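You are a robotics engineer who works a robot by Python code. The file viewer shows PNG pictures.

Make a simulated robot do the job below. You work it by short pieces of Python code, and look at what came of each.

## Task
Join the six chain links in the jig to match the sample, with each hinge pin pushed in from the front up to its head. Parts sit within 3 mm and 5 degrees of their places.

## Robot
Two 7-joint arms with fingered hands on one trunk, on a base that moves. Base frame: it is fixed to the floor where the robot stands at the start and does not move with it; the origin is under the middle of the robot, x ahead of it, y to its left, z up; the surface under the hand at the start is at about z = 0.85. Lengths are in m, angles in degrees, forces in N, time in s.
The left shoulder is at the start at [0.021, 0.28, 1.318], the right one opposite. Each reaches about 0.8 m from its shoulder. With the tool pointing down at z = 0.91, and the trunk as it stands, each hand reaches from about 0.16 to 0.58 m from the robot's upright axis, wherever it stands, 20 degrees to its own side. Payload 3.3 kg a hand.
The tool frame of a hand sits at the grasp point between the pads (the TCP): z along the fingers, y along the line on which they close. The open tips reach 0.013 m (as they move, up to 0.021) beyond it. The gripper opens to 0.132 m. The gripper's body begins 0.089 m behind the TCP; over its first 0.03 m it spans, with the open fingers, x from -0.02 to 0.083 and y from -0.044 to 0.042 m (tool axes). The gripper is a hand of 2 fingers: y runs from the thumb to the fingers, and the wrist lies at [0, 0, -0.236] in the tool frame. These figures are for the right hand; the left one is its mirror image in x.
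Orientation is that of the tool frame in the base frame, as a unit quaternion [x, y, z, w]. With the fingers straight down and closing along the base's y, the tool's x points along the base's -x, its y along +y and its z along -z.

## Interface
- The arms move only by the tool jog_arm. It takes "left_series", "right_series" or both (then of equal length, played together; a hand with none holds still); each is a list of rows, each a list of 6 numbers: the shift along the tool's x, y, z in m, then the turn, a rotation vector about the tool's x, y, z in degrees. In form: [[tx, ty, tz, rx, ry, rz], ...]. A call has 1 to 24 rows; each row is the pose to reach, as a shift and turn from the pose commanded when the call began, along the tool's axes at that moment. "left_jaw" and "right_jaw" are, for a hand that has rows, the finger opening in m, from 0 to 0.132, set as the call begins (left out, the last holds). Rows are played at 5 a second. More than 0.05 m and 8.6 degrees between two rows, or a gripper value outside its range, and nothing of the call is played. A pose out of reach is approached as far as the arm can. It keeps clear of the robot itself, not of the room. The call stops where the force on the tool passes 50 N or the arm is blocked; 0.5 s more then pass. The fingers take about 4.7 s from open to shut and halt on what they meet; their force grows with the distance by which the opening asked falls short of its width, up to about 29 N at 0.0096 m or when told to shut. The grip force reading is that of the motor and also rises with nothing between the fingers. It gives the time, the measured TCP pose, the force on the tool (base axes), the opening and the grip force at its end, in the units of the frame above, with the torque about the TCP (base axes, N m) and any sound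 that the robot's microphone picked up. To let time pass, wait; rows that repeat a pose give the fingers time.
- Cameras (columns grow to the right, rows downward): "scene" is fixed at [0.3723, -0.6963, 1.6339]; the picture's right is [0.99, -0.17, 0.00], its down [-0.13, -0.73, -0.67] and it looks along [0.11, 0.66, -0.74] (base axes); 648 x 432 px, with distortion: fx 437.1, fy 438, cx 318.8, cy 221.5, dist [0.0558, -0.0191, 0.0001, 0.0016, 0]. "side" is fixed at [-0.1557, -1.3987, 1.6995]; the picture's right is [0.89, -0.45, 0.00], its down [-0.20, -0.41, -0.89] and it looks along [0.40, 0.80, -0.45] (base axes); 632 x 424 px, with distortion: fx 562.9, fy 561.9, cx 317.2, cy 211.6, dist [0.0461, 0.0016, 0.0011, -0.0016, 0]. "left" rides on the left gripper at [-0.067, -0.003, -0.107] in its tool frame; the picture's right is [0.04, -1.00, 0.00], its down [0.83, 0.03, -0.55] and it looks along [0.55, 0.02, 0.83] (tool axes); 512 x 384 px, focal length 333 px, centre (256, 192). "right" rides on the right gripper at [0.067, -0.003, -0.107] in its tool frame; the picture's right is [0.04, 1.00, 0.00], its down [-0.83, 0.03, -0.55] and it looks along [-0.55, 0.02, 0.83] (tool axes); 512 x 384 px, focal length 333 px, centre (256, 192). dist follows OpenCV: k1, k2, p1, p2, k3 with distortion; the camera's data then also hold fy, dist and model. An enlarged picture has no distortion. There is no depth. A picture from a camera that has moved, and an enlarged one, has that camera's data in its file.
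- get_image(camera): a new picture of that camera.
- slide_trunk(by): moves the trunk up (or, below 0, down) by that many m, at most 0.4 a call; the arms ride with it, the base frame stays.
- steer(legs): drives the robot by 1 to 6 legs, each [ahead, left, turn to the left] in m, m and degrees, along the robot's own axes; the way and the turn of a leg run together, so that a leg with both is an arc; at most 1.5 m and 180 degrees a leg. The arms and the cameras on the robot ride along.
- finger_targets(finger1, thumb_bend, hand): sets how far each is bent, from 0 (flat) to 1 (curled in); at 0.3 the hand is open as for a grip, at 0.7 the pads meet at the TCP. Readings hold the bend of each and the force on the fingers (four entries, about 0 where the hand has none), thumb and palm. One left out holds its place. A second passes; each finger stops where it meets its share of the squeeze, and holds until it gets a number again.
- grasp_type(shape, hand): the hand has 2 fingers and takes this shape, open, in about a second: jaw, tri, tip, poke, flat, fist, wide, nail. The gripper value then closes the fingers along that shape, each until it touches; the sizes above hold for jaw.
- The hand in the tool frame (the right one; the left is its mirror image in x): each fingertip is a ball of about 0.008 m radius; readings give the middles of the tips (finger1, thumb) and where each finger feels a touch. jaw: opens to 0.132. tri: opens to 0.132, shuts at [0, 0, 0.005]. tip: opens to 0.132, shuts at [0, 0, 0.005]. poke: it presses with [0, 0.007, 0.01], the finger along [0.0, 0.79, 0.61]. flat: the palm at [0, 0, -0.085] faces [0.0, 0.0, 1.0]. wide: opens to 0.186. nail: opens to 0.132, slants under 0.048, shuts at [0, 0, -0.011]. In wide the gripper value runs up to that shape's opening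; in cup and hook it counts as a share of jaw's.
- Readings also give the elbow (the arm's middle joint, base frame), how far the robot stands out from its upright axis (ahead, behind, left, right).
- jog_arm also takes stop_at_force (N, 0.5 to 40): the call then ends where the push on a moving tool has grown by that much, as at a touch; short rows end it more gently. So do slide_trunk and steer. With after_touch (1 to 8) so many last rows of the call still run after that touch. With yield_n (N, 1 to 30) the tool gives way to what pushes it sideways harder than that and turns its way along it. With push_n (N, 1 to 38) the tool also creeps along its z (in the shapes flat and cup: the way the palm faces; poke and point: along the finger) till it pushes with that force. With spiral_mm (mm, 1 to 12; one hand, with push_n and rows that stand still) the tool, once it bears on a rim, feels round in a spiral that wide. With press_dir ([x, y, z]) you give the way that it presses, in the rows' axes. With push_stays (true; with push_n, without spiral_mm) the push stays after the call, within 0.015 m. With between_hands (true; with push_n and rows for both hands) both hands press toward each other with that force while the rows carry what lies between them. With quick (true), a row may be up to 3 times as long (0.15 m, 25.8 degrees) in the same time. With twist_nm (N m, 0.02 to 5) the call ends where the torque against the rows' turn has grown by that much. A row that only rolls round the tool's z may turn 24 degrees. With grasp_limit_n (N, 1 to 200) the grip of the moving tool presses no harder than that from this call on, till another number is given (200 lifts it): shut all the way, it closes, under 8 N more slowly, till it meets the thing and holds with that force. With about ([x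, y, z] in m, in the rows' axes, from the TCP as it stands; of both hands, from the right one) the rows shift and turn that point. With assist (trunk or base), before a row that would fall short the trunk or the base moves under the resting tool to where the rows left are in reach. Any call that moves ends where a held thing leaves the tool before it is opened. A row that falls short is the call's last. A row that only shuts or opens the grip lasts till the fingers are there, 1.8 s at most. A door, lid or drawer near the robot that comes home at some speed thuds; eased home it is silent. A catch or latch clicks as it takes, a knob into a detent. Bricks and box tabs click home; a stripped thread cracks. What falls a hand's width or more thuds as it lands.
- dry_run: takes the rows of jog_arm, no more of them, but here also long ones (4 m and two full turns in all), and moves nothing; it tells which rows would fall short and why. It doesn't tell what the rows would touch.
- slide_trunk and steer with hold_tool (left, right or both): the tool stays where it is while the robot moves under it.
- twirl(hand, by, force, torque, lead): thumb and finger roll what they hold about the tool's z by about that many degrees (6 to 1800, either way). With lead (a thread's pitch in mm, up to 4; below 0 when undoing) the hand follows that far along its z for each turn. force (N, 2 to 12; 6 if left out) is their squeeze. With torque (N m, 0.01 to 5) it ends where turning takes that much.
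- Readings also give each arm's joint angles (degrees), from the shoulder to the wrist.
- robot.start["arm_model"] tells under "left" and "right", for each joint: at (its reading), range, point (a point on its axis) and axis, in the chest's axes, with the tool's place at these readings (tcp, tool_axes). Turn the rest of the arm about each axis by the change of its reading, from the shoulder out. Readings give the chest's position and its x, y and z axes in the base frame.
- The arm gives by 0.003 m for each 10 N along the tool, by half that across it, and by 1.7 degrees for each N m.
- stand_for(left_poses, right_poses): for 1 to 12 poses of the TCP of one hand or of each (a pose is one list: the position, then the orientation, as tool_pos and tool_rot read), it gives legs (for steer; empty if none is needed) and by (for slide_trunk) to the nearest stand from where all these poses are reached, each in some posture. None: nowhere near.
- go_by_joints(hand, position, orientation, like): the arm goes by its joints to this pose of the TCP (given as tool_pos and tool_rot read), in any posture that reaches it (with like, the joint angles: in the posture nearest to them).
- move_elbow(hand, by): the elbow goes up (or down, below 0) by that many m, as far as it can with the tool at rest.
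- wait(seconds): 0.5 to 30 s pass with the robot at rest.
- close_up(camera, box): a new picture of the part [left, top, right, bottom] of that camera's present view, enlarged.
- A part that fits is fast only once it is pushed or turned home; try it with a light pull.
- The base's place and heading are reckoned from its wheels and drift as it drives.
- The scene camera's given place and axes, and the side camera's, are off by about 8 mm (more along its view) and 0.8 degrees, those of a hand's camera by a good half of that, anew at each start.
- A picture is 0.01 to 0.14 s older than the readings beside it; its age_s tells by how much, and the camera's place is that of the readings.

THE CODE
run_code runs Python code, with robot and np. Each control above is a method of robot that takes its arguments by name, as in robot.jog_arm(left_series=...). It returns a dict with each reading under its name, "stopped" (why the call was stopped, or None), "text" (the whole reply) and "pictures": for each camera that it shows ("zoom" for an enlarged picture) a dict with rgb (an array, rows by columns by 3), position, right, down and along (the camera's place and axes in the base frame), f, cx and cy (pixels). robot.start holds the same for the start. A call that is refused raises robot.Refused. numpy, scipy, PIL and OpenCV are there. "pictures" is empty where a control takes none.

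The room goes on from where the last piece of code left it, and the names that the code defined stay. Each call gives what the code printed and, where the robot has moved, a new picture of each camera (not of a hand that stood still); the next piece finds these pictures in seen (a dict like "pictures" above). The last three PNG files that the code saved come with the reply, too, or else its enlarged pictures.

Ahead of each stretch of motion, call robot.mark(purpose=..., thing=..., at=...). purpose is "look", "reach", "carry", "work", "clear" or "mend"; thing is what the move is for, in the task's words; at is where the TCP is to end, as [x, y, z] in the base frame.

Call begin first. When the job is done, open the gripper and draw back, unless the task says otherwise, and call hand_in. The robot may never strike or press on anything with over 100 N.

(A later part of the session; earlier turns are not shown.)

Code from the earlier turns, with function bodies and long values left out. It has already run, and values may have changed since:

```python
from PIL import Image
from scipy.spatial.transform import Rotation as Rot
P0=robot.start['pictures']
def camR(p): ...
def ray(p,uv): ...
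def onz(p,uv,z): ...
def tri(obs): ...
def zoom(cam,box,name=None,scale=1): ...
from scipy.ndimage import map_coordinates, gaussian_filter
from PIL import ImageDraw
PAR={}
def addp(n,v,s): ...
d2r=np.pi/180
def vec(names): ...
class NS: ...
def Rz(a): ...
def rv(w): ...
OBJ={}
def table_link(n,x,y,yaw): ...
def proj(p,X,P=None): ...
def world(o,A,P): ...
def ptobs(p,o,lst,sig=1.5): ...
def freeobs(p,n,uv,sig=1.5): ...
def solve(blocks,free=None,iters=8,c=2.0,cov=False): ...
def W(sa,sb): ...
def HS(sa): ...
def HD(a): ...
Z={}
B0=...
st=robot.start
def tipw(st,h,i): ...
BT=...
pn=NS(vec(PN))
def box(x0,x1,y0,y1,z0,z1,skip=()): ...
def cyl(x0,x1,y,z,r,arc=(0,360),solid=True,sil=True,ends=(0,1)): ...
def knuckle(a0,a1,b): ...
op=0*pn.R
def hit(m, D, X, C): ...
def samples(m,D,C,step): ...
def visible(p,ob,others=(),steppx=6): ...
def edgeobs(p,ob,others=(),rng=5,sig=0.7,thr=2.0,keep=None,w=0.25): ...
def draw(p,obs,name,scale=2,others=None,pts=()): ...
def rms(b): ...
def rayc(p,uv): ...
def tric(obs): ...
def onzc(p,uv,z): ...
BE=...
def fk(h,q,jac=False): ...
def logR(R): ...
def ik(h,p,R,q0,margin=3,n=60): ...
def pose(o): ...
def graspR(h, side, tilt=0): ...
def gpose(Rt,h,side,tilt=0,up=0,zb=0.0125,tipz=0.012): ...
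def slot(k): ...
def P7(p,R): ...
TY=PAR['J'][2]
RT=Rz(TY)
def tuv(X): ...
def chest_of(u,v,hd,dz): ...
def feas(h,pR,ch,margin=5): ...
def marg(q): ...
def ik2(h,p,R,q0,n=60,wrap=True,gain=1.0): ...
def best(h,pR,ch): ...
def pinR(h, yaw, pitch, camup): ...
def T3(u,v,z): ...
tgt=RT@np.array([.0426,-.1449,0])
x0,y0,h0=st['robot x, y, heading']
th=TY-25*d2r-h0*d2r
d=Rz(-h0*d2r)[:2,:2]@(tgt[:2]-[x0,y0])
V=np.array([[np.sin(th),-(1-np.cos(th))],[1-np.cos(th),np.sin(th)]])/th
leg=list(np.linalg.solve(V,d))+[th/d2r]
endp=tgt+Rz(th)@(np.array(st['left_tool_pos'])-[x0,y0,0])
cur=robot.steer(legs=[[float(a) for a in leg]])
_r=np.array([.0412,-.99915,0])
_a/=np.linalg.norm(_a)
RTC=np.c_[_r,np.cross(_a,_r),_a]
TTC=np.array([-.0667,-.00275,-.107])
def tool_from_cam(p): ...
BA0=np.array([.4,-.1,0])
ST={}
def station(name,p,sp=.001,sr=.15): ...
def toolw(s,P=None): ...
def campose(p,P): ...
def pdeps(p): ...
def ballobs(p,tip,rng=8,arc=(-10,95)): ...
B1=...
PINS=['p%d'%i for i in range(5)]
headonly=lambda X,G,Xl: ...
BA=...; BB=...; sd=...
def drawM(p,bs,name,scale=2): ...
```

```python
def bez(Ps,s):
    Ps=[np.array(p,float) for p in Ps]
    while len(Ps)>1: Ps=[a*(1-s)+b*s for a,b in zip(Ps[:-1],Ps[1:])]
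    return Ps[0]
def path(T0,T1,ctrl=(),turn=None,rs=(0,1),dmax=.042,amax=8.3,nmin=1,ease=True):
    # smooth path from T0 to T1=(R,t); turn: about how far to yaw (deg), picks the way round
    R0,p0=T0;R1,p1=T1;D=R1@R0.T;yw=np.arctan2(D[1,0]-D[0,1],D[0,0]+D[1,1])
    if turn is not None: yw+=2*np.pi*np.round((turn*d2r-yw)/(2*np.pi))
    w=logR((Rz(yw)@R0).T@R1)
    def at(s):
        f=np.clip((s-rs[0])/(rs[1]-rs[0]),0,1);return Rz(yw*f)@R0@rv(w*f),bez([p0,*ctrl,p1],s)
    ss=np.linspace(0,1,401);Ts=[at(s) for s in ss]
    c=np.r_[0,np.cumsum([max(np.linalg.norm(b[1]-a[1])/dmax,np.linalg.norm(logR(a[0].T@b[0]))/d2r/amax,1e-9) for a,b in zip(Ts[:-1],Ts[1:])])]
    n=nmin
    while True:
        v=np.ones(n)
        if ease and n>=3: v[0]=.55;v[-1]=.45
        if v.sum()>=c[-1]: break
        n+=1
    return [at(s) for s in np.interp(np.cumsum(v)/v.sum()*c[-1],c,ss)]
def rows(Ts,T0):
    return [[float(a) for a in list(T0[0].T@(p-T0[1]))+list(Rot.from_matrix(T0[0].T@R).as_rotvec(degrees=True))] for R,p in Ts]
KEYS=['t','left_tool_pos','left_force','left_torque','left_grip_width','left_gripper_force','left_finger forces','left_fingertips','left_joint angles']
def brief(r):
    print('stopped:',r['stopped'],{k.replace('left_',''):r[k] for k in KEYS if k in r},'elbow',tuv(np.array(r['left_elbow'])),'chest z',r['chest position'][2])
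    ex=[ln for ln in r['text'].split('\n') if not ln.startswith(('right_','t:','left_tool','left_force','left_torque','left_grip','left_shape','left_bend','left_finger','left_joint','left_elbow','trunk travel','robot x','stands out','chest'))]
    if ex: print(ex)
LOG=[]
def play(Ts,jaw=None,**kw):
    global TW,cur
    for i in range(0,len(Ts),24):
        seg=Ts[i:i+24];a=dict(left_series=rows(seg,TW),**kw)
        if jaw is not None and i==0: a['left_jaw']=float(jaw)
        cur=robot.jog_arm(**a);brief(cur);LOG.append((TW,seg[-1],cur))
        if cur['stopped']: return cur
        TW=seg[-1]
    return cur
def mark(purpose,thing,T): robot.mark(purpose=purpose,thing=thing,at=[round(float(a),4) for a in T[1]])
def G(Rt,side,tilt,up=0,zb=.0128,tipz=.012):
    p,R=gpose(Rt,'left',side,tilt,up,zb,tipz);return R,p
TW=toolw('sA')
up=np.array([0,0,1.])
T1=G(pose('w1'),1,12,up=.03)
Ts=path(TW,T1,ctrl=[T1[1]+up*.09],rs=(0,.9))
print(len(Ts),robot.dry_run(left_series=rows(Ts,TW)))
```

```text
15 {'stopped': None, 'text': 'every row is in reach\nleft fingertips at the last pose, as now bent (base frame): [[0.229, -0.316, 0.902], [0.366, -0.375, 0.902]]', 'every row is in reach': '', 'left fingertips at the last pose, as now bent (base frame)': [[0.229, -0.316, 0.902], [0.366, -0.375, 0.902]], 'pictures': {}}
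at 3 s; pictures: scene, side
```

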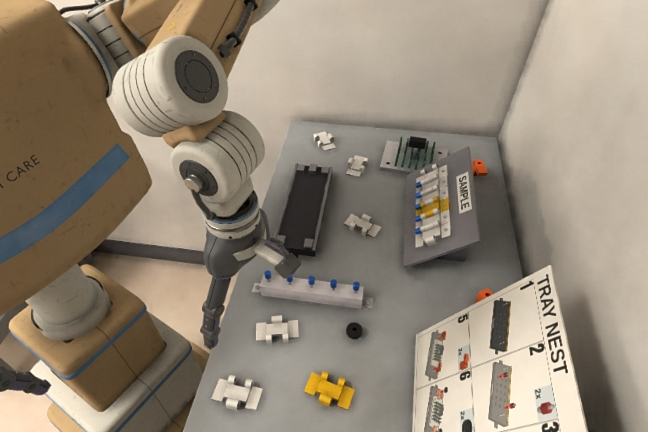

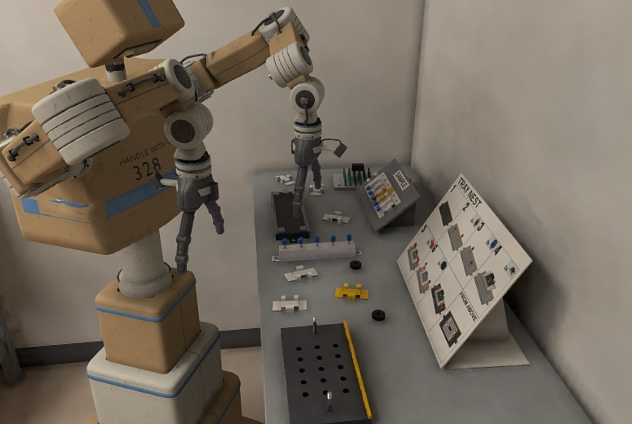

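```python
mark('reach','white chain link',G(pose('w1'),1,12))
play(Ts,jaw=.054)
zz=zoom('left',[0,0,512,384]);print(tool_from_cam(zz)[1],TW[1],logR(TW[0].T@tool_from_cam(zz)[0])/d2r)
```

```text
stopped: None {'t': 7.0, 'tool_pos': [0.298, -0.344, 0.907], 'force': [0.4, -0.2, -0.1], 'torque': [-0.02, -0.01, -0.01], 'grip_width': 0.0537, 'gripper_force': 0.0, 'finger forces': [0.1, 0.1, 0.1, 0.0, 0.1, 0.1], 'fingertips': [[0.0006, 0.035, 0.0048], [0.0001, -0.0354, 0.0055]], 'joint angles': [82.4, 14.5, -106.2, 98.7, -60.9, -13.2, 11.5]} elbow [0.454 0.02  1.27 ] chest z 1.3167
["left joints allow a turn about the tool's z of: [200.0, -170.0]"]
[ 0.2983 -0.3459  0.9068] [ 0.2981 -0.3458  0.9066] [-0.0067  0.2298  0.0261]
at 7 s; pictures: scene, left, side, 062_zoom.png
```

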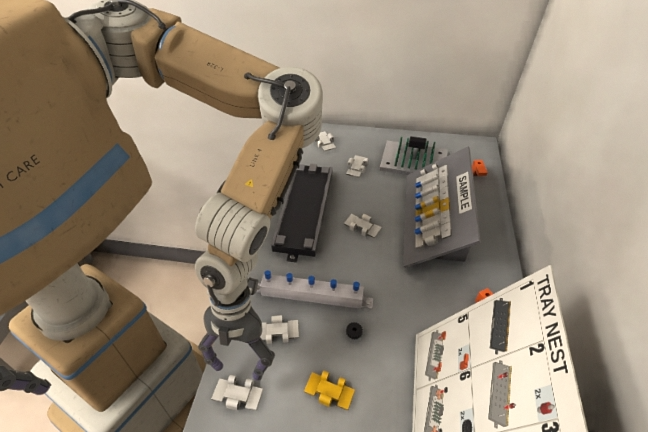

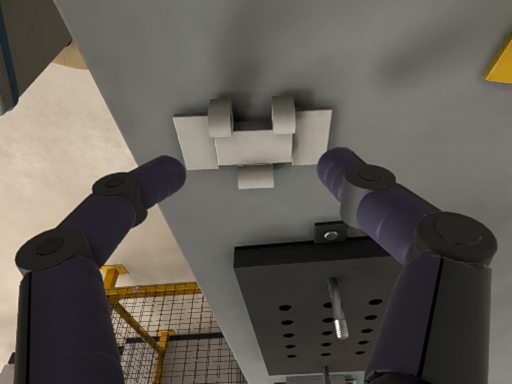

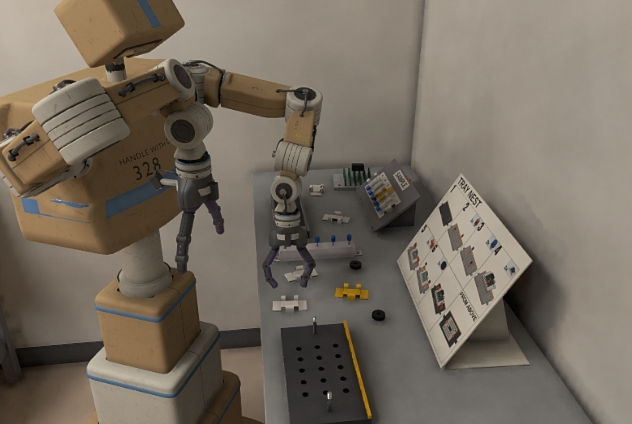

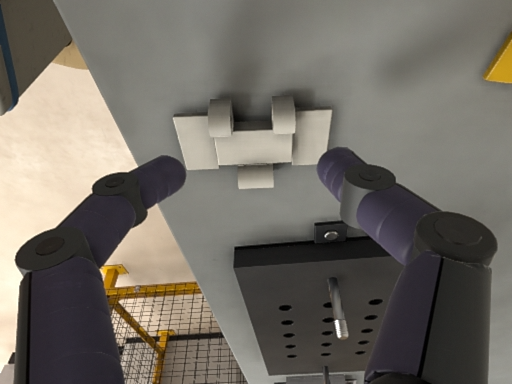

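```python
NST=[0]
def tips(r=None):
    w=(r or cur)['left_grip_width']/2+.0083;return np.array([[0,w-.0003,.0052],[0,-w-.0003,.0052]])
def newst(sp=.0005,sr=.1):
    NST[0]+=1;s='s%d'%NST[0];p=robot.get_image(camera='left')['pictures']['left'];p['cam']='left';station(s,p,sp,sr);p['st']=s;Z[s]=p;mask(p);return s
def mask(p):
    R,t=toolw(p['st']);bl=[]
    for tp in tips():
        sg=np.sign(tp[1]);k=np.array([0,sg*(.036+.42*abs(tp[1])),-.04])
        for f in np.linspace(0,1,9): bl.append((R@(tp*(1-f)+k*f)+t,.0088 if f<.25 else .012))
        for f in np.linspace(0,1,6): bl.append((R@(k*(1-f)+np.array([0,sg*.03,-.09])*f)+t,.014))
    p['balls']=bl
def zpts(s,X,name=None,pad=10,scale=1):
    uv=proj(Z[s],X);lo=np.maximum(uv.min(0)-pad,0);hi=np.minimum(uv.max(0)+pad,[512,384])
    p=zoom('left',[*lo,*hi],name,scale);p['st']=s;p['balls']=Z[s]['balls'];return p
def corners(ob,lo,hi):
    R,t=pose(ob);return np.array([R@np.array([x,y,z])+t for x in (lo[0],hi[0]) for y in (lo[1],hi[1]) for z in (lo[2],hi[2])])
def zlink(s,ob,name=None): return zpts(s,corners(ob,(-.042,-.026,0),(.042,.026,.012)),name)
def ztip(s,i):
    R,t=toolw(s);return zpts(s,R@tips()[i]+t,pad=36)
def fit(pairs,free,extra=(),rngs=(14,8,5,4),sig=1.0):
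    for rg in rngs:
        bs=[b for b in [edgeobs(p,ob,oth,rng=rg,sig=sig*max(1,rg/5)) for p,ob,oth in pairs] if b]
        sd=solve(bs+list(extra),free=free,iters=5)
    return bs,sd
s=newst();zl=zlink(s,'w1');t1,t2=ztip(s,0),ztip(s,1)
draw(zl,['w1'],'a.png')
bb=[ballobs(t1,tips()[0],14,arc=(-30,100)),ballobs(t2,tips()[1],14,arc=(-30,100))]
for b in bb: print(np.round(b['fn'](PAR)*.3,2))
BALL=B0+BT+BE+B1+BA+BB+bb
bs,sd=fit([(zl,'w1',())],None,BALL);BALL+=bs
for n in ['bA','c_left','sA',s,'w1','zt','link','rtip']: print(n,PAR[n],sd[n])
print([(b['name'],len(b['M']),rms(b)) for b in bs+bb+BB])
draw(zl,['w1'],'b.png');drawM(t1,bb[:1],'c.png',1)
```

```text
[0.46 0.39 0.35 0.31 0.39 0.46 0.54 0.54 0.5  0.46 1.05 0.97 1.05 0.31 0.27 0.23 0.23 0.23 0.27 0.23 0.2  0.12 0.08 0.12 0.16 0.27 0.35 0.31 0.38
 0.53]
[-0.19 -0.23 -0.19 -0.23 -0.23 -0.15 -0.19 -0.27 -0.23 -0.31 -0.38 -0.38 -0.35 -0.31 -0.31 -0.27 -0.23 -0.19 -0.15 -0.15 -0.08  0.23 -0.12 -0.
  0.08  0.19  0.34  0.6   0.87  0.86]
bA [ 0.      0.0006 -0.0026] [0.001  0.0012 0.0019]
c_left [ 0.0029  0.0008 -0.0074 -0.009  -0.0031  0.006 ] [0.0003 0.0004 0.0006 0.0021 0.002  0.0017]
sA [ 0.0002 -0.0006  0.      0.0004  0.0007  0.0011] [0.0006 0.0007 0.0007 0.0019 0.002  0.0017]
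s1 [-0.0001  0.0002  0.0002 -0.0001  0.0004 -0.0005] [0.0005 0.0005 0.0004 0.0016 0.0015 0.0015]
w1 [ 0.2894 -0.3657 -0.4124] [0.0009 0.0012 0.0021]
zt [0.8515] [0.0008]
link [0.0216 0.0413 0.0186 0.0033 0.0208 0.0115 0.0083 0.019  0.0111 0.0068 0.01   0.0104 0.021  0.0033] [0.0001 0.0001 0.0001 0.0001 0.0001 0.     0.0001 0.0001 0.0001 0.     0.     0.     0.0001 0.    ]
rtip [0.008] [0.0002]
[(('left', 'w1'), 457, 0.55), (('ball', 's1'), 30, 0.59), (('ball', 's1'), 30, 0.51), (('ball', 'sA'), 30, 1.17), (('ball', 'sA'), 30, 0.34)]
at 7 s; pictures: a.png, b.png, c.png
```

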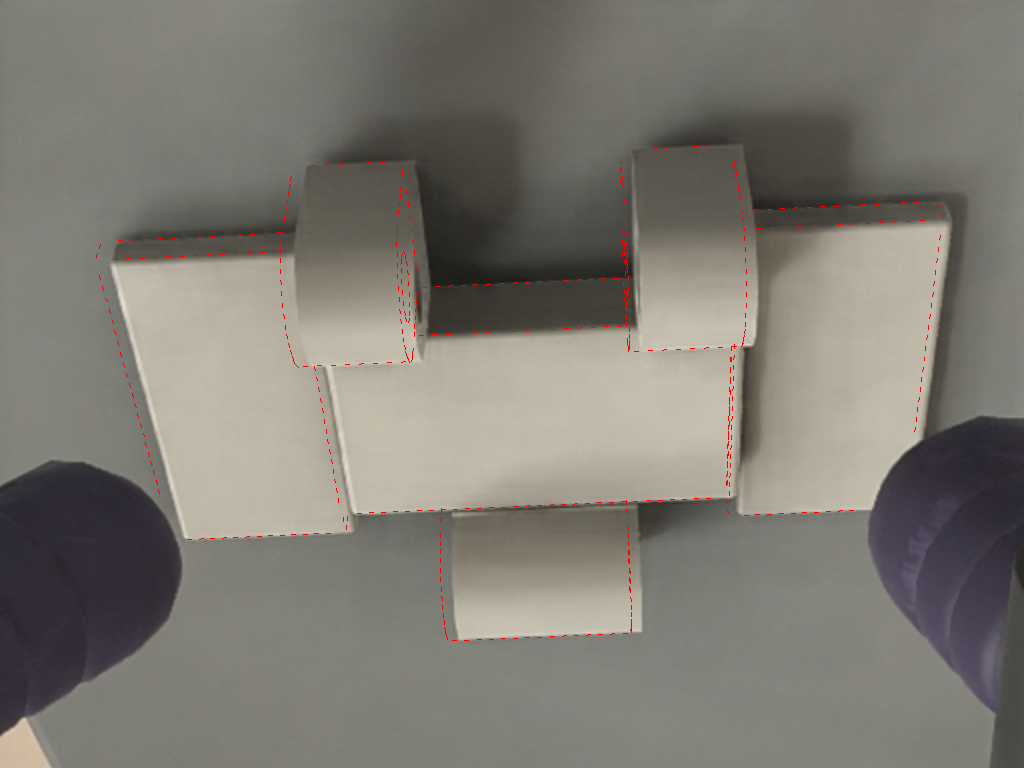

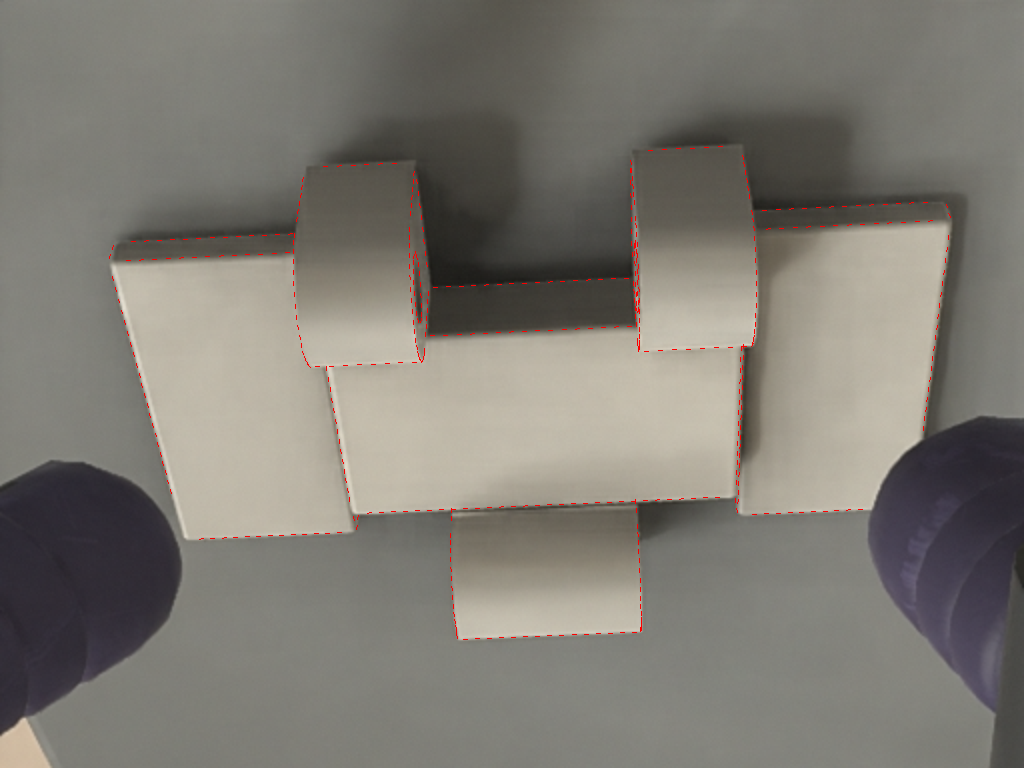

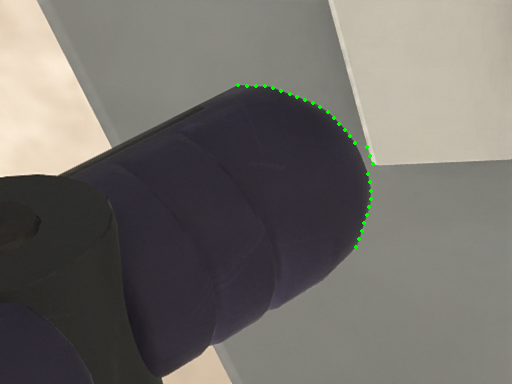

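```python
def G(Rt,side,tilt,up=0,zb=.0125,tipz=.0052):
    p,R=gpose(Rt,'left',side,tilt,up,zb,tipz);return R,p
TW=toolw(s)
Tg=G(pose('w1'),1,12)
play(path(TW,Tg,dmax=.012),stop_at_force=8)
if not cur['stopped']:
    play([TW],jaw=.034,grasp_limit_n=12)
s=newst();zl=zlink(s,'w1');draw(zl,['w1'],'a.png');print(toolw(s)[1],TW[1])
```

```text
stopped: None {'t': 9.1, 'tool_pos': [0.2965, -0.3474, 0.8698], 'force': [0.4, -0.4, 0.5], 'torque': [-0.04, 0.01, -0.02], 'grip_width': 0.0537, 'gripper_force': 0.0, 'finger forces': [0.0, 0.0, 0.0, 0.0, 0.0, 0.1], 'fingertips': [[0.0006, 0.035, 0.0048], [0.0001, -0.0354, 0.0055]], 'joint angles': [77.6, 13.0, -108.5, 92.5, -56.7, -15.1, 6.8]} elbow [0.448 0.015 1.244] chest z 1.3167
["left joints allow a turn about the tool's z of: [200.0, -180.0]"]
stopped: None {'t': 10.4, 'tool_pos': [0.2967, -0.3473, 0.8697], 'force': [0.7, -0.3, -1.1], 'torque': [0.03, 0.0, 0.0], 'grip_width': 0.0373, 'gripper_force': 11.2, 'finger forces': [14.4, 0.1, 0.0, 0.1, 12.5, 0.0], 'fingertips': [[0.0, 0.0259, 0.0052], [0.0, -0.0262, 0.0037]], 'joint angles': [77.6, 13.0, -108.5, 92.5, -56.7, -15.2, 6.8]} elbow [0.447 0.017 1.244] chest z 1.3167
['left_mean force: [0.14, -0.16, 0.12]', 'left_touch: [[0.0001, 0.0216, 0.0052], [0.0006, -0.0225, 0.0051]]', "left joints allow a turn about the tool's z of: [200.0, -180.0]"]
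[ 0.2977 -0.3463  0.8698] [ 0.2974 -0.3473  0.8691]
at 10 s; pictures: scene, left, side, a.png
```

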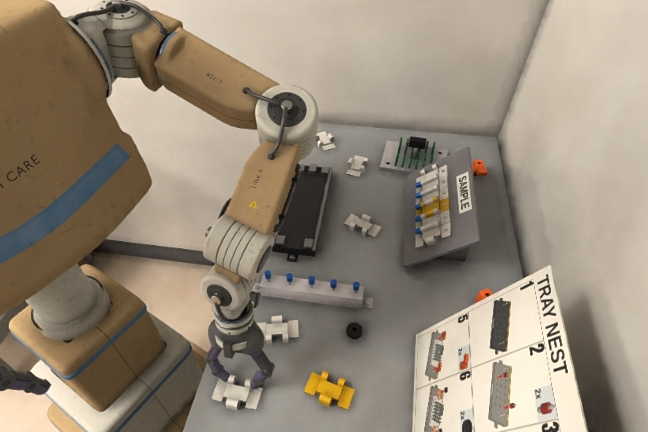

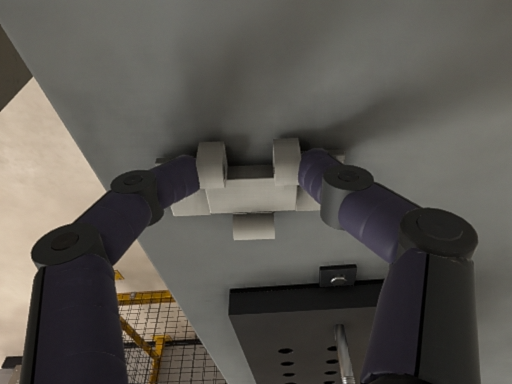

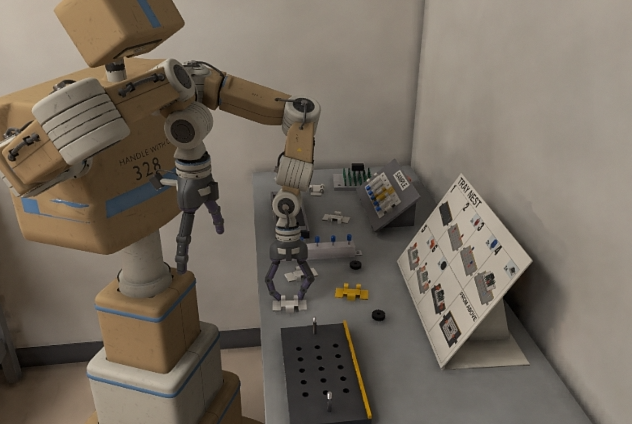

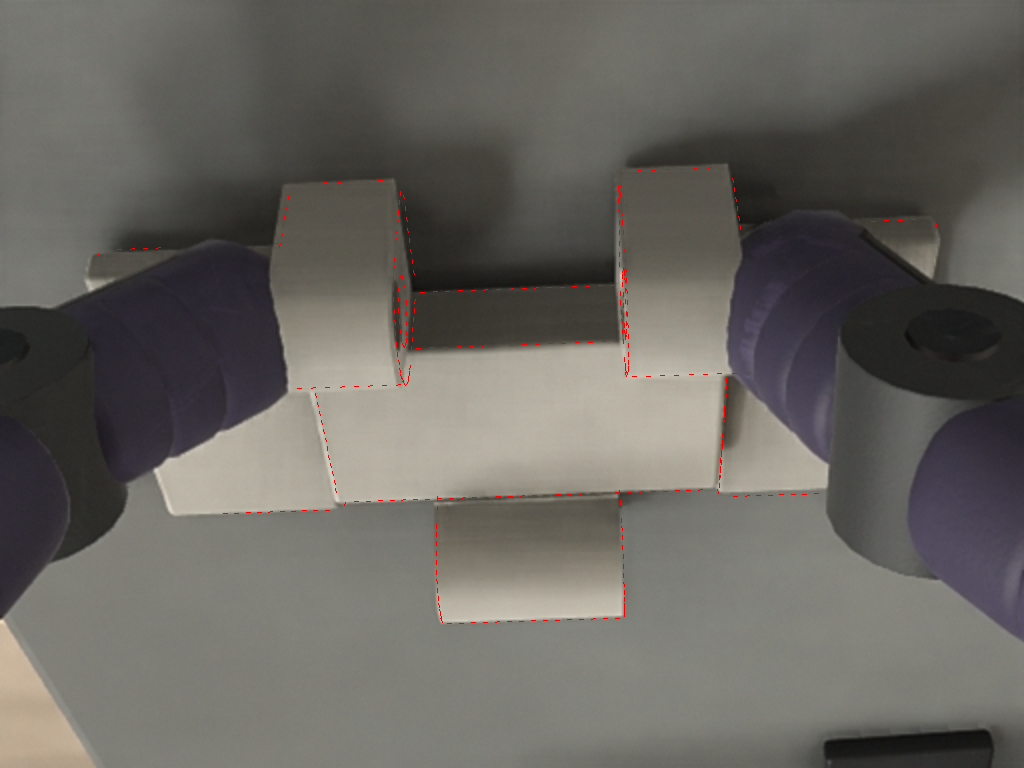

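```python
def mul(A,B): return A[0]@B[0],A[0]@B[1]+A[1]
def inv(A): return A[0].T,-A[0].T@A[1]
def dif(A,B): return np.r_[RT.T@(A[1]-B[1])*1000,RT.T@logR(A[0]@B[0].T)/d2r].round(2)
CMD=ST['sA']
for (a,b,r),sn in zip(LOG,['s1',None,'s2']):
    CMD=mul(CMD,mul(inv(a),b))
    if sn: print(sn,dif(ST[sn],CMD))
def heldobj(n,s,T,model='link'):
    # object n, held in the hand at station s; T = its pose in the tool frame
    pn_=n+'_'+s;addp(pn_,np.zeros(6),[.002]*3+[.05]*3)
    rel=lambda P:(T[0]@rv(P[pn_][3:]),T[1]+T[0]@P[pn_][:3])
    OBJ[pn_]=(model,lambda P:mul(toolw(s,P),rel(P)),[pn_,s,'bA']);return pn_,rel
h,rel=heldobj('w1',s,mul(inv(toolw(s)),pose('w1')))
bs,sd=fit([(zl,h,())],[h],rngs=(6,4));print(PAR[h],sd[h]);HT=rel(PAR)
TW=toolw(s)
def slot(k,up=0,du=0,dv=0):
    R,t=pose('J');return R,t+R@np.array([du,.095-.038*k+dv,up])
T1=mul(slot(0,.02),inv(HT))
Ts=path(TW,T1,ctrl=[TW[1]+up*.15,T1[1]+up*.08],rs=(.1,.9))
print(len(Ts),[tuv(t[1])[1:].tolist() for t in Ts]);print(robot.dry_run(left_series=rows(Ts,TW))['text'])
```

```text
s1 [-0.19  0.42  0.6  -0.19  0.07 -0.12]
s2 [-0.45  1.42  1.57 -0.27  0.19  0.18]
[-0.0004  0.001   0.0007  0.0197  0.0062  0.0046] [0.0001 0.0002 0.0002 0.0038 0.0032 0.0022]
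16 [[-0.223, 0.892], [-0.197, 0.923], [-0.16, 0.943], [-0.121, 0.956], [-0.081, 0.965], [-0.04, 0.971], [0.002, 0.975], [0.043, 0.976], [0.084, 0.976], [0.126, 0.975], [0.167, 0.971], [0.208, 0.966], [0.249, 0.958], [0.289, 0.947], [0.325, 0.927], [0.333, 0.911]]
every row is in reach
left fingertips at the last pose, as now bent (base frame): [[0.492, 0.178, 0.907], [0.541, 0.161, 0.909]]
at 10 s; pictures: scene, side
```

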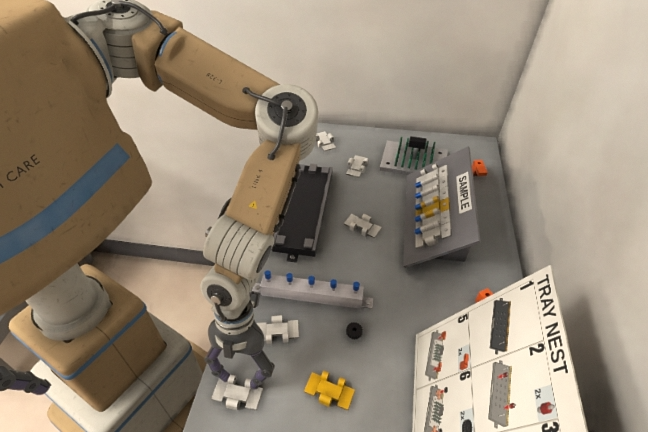

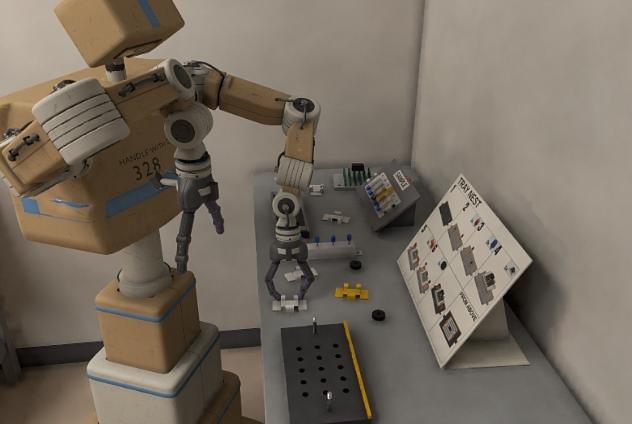

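```python
CMD=ST['sA']
for (a,b,r),sn in zip(LOG,['s1',None,'s2']):
    CMD=mul(CMD,mul(inv(a),b))
    if sn: ST[sn]=CMD;addp(sn,np.zeros(6),[.0005]*3+[.1*d2r]*3)
b_=PAR['bA'];addp('bA',np.zeros(6),[.006,.006,.01,.001,.002,.002]);PAR['bA'][:3]=b_
def toworld(T,P=None):
    b=(PAR if P is None else P)['bA'];Rb=rv([b[4],b[5],b[2]]);return Rb@T[0],BA0+Rb@(T[1]-BA0)+np.array([b[0],b[1],b[3]])
def toolw(s,P=None):
    P=PAR if P is None else P;R,t=ST[s];q=P[s];return toworld((rv(q[3:])@R,t+q[:3]),P)
def play(Ts,jaw=None,**kw):
    global TW,cur,CMD
    for i in range(0,len(Ts),24):
        seg=Ts[i:i+24];a=dict(left_series=rows(seg,TW),**kw)
        if jaw is not None and i==0: a['left_jaw']=float(jaw)
        cur=robot.jog_arm(**a);brief(cur);LOG.append((TW,seg[-1],cur))
        if cur['stopped']:
            CMD=(Rot.from_quat(cur['left_tool_rot']).as_matrix(),np.array(cur['left_tool_pos']));TW=toworld(CMD);return cur
        CMD=mul(CMD,mul(inv(TW),seg[-1]));TW=seg[-1]
        print('  reading-cmd',dif((Rot.from_quat(cur['left_tool_rot']).as_matrix(),np.array(cur['left_tool_pos'])),CMD))
    return cur
def newst(sp=.0005,sr=.1):
    NST[0]+=1;s='s%d'%NST[0];p=robot.get_image(camera='left')['pictures']['left'];p['cam']='left';station(s,p,sp,sr)
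    print(s,'cam-cmd',dif(ST[s],CMD));ST[s]=CMD;p['st']=s;Z[s]=p;mask(p);return s
TW=toolw('s2')
Ts=path(TW,T1,ctrl=[TW[1]+up*.15,T1[1]+up*.08],rs=(.1,.9))
mark('carry','white chain link',mul(slot(0),inv(HT)))
play(Ts)
s=newst();h,rel=heldobj('w1',s,HT);zl=zlink(s,h)
bs,sd=fit([(zl,h,())],[h],rngs=(10,6,4));print(PAR[h],sd[h])
draw(zl,[h],'a.png');draw(Z[s],[h,'J'],'b.png')
```

```text
stopped: None {'t': 14.6, 'tool_pos': [0.5158, 0.1724, 0.9113], 'force': [0.0, 0.6, -0.6], 'torque': [0.01, 0.03, 0.0], 'grip_width': 0.0372, 'gripper_force': 9.1, 'finger forces': [12.8, 0.0, 0.1, 0.1, 10.7, 0.1], 'fingertips': [[0.0002, 0.0272, 0.0053], [0.0, -0.0262, 0.0037]], 'joint angles': [90.9, 106.4, -117.7, 89.0, -60.7, 13.4, -82.3]} elbow [0.245 0.381 1.301] chest z 1.3164
['left_touch: [[-0.0005, 0.0226, 0.0057], [0.0, -0.0224, 0.0047]]', "left joints allow a turn about the tool's z of: [90.0, -260.0]"]
  reading-cmd [-0.71  1.81  0.76 -0.16 -0.11 -0.02]
s3 cam-cmd [-2.3   2.   -0.7  -0.18 -0.01 -0.04]
[-0.     -0.0003  0.0002 -0.0207 -0.0145  0.0063] [0.     0.0002 0.0002 0.0037 0.0031 0.0019]
at 15 s; pictures: scene, left, side, a.png, b.png
```

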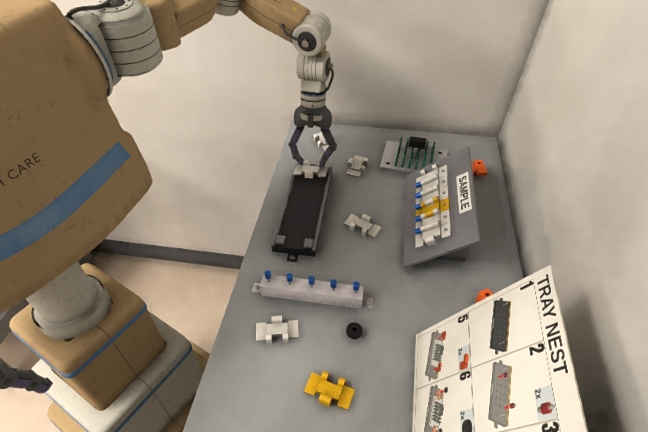

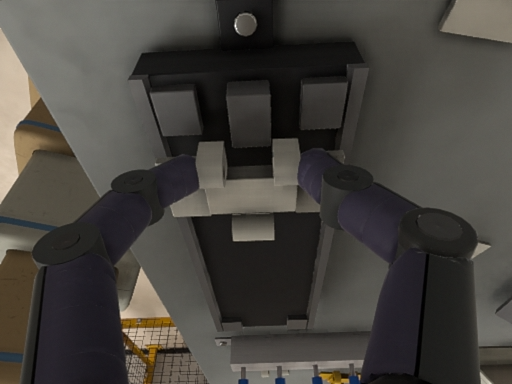

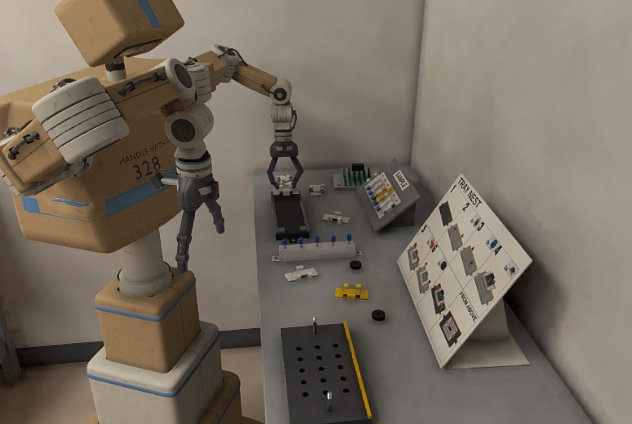

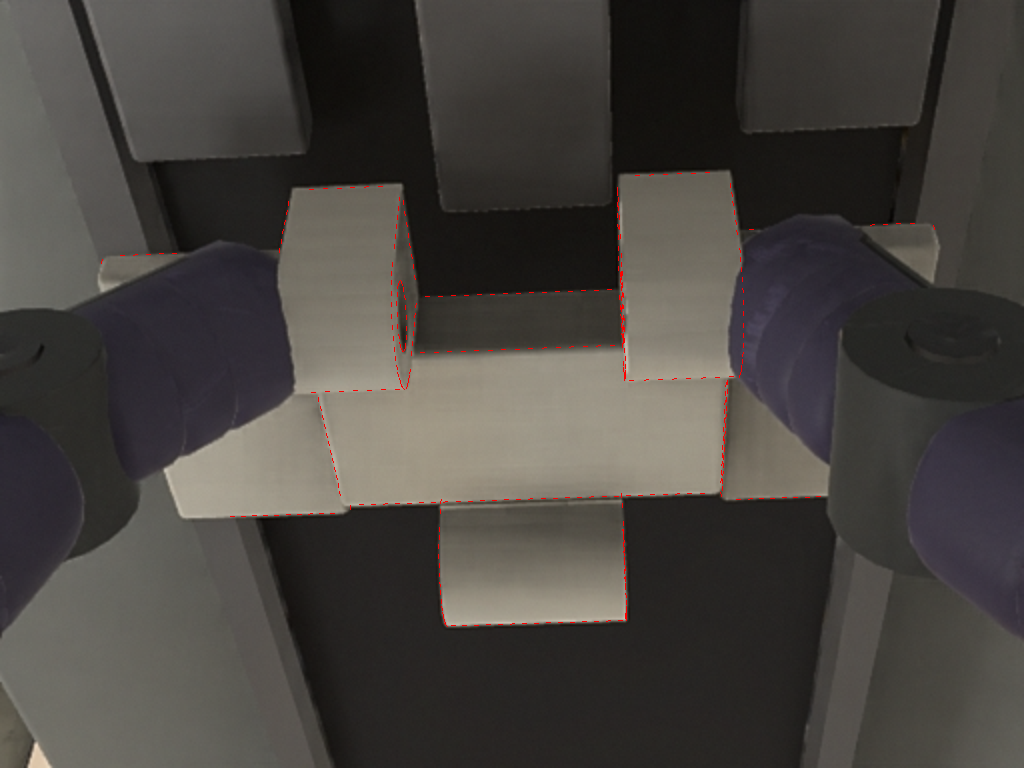

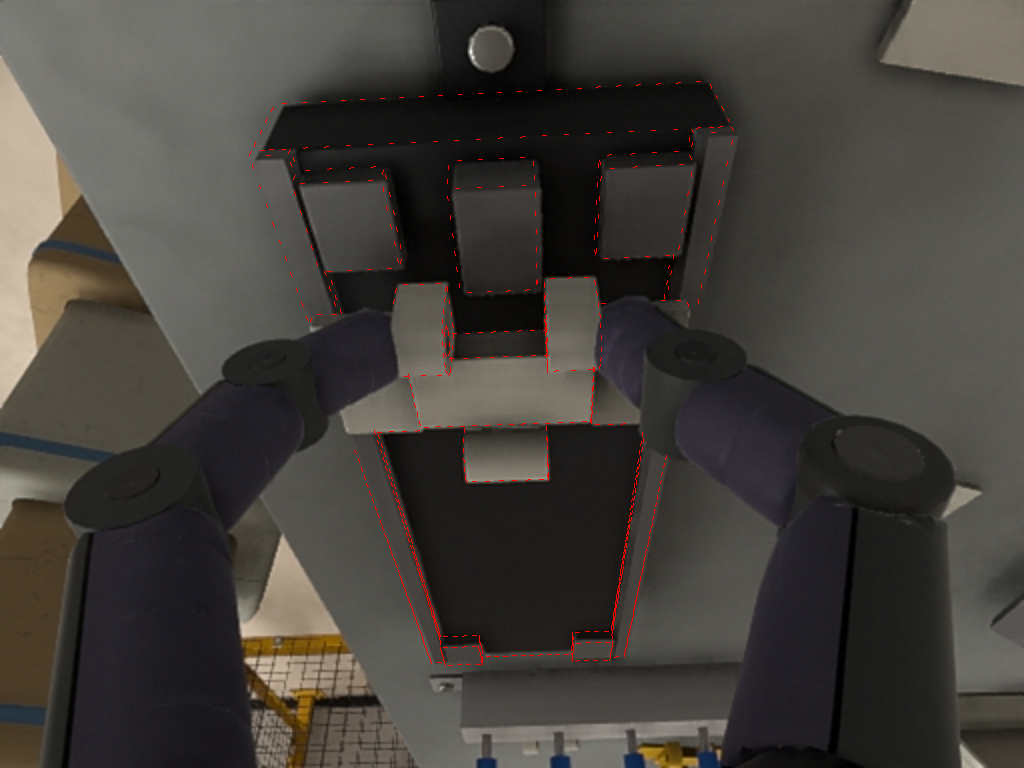

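```python
zj1=zpts(s,corners('J',(-.052,.11,0),(-.005,.143,.005)),'a.png',scale=2)
zj2=zpts(s,corners('J',(.005,.11,0),(.052,.143,.005)),'b.png',scale=2)
zj3=zpts(s,corners('J',(-.052,-.143,0),(.052,.03,.005)),'c.png',scale=2)
zj4=zpts(s,corners('J',(-.052,.1,-.022),(.052,.143,.005)))
```

```text
at 15 s; pictures: a.png, b.png, c.png
```

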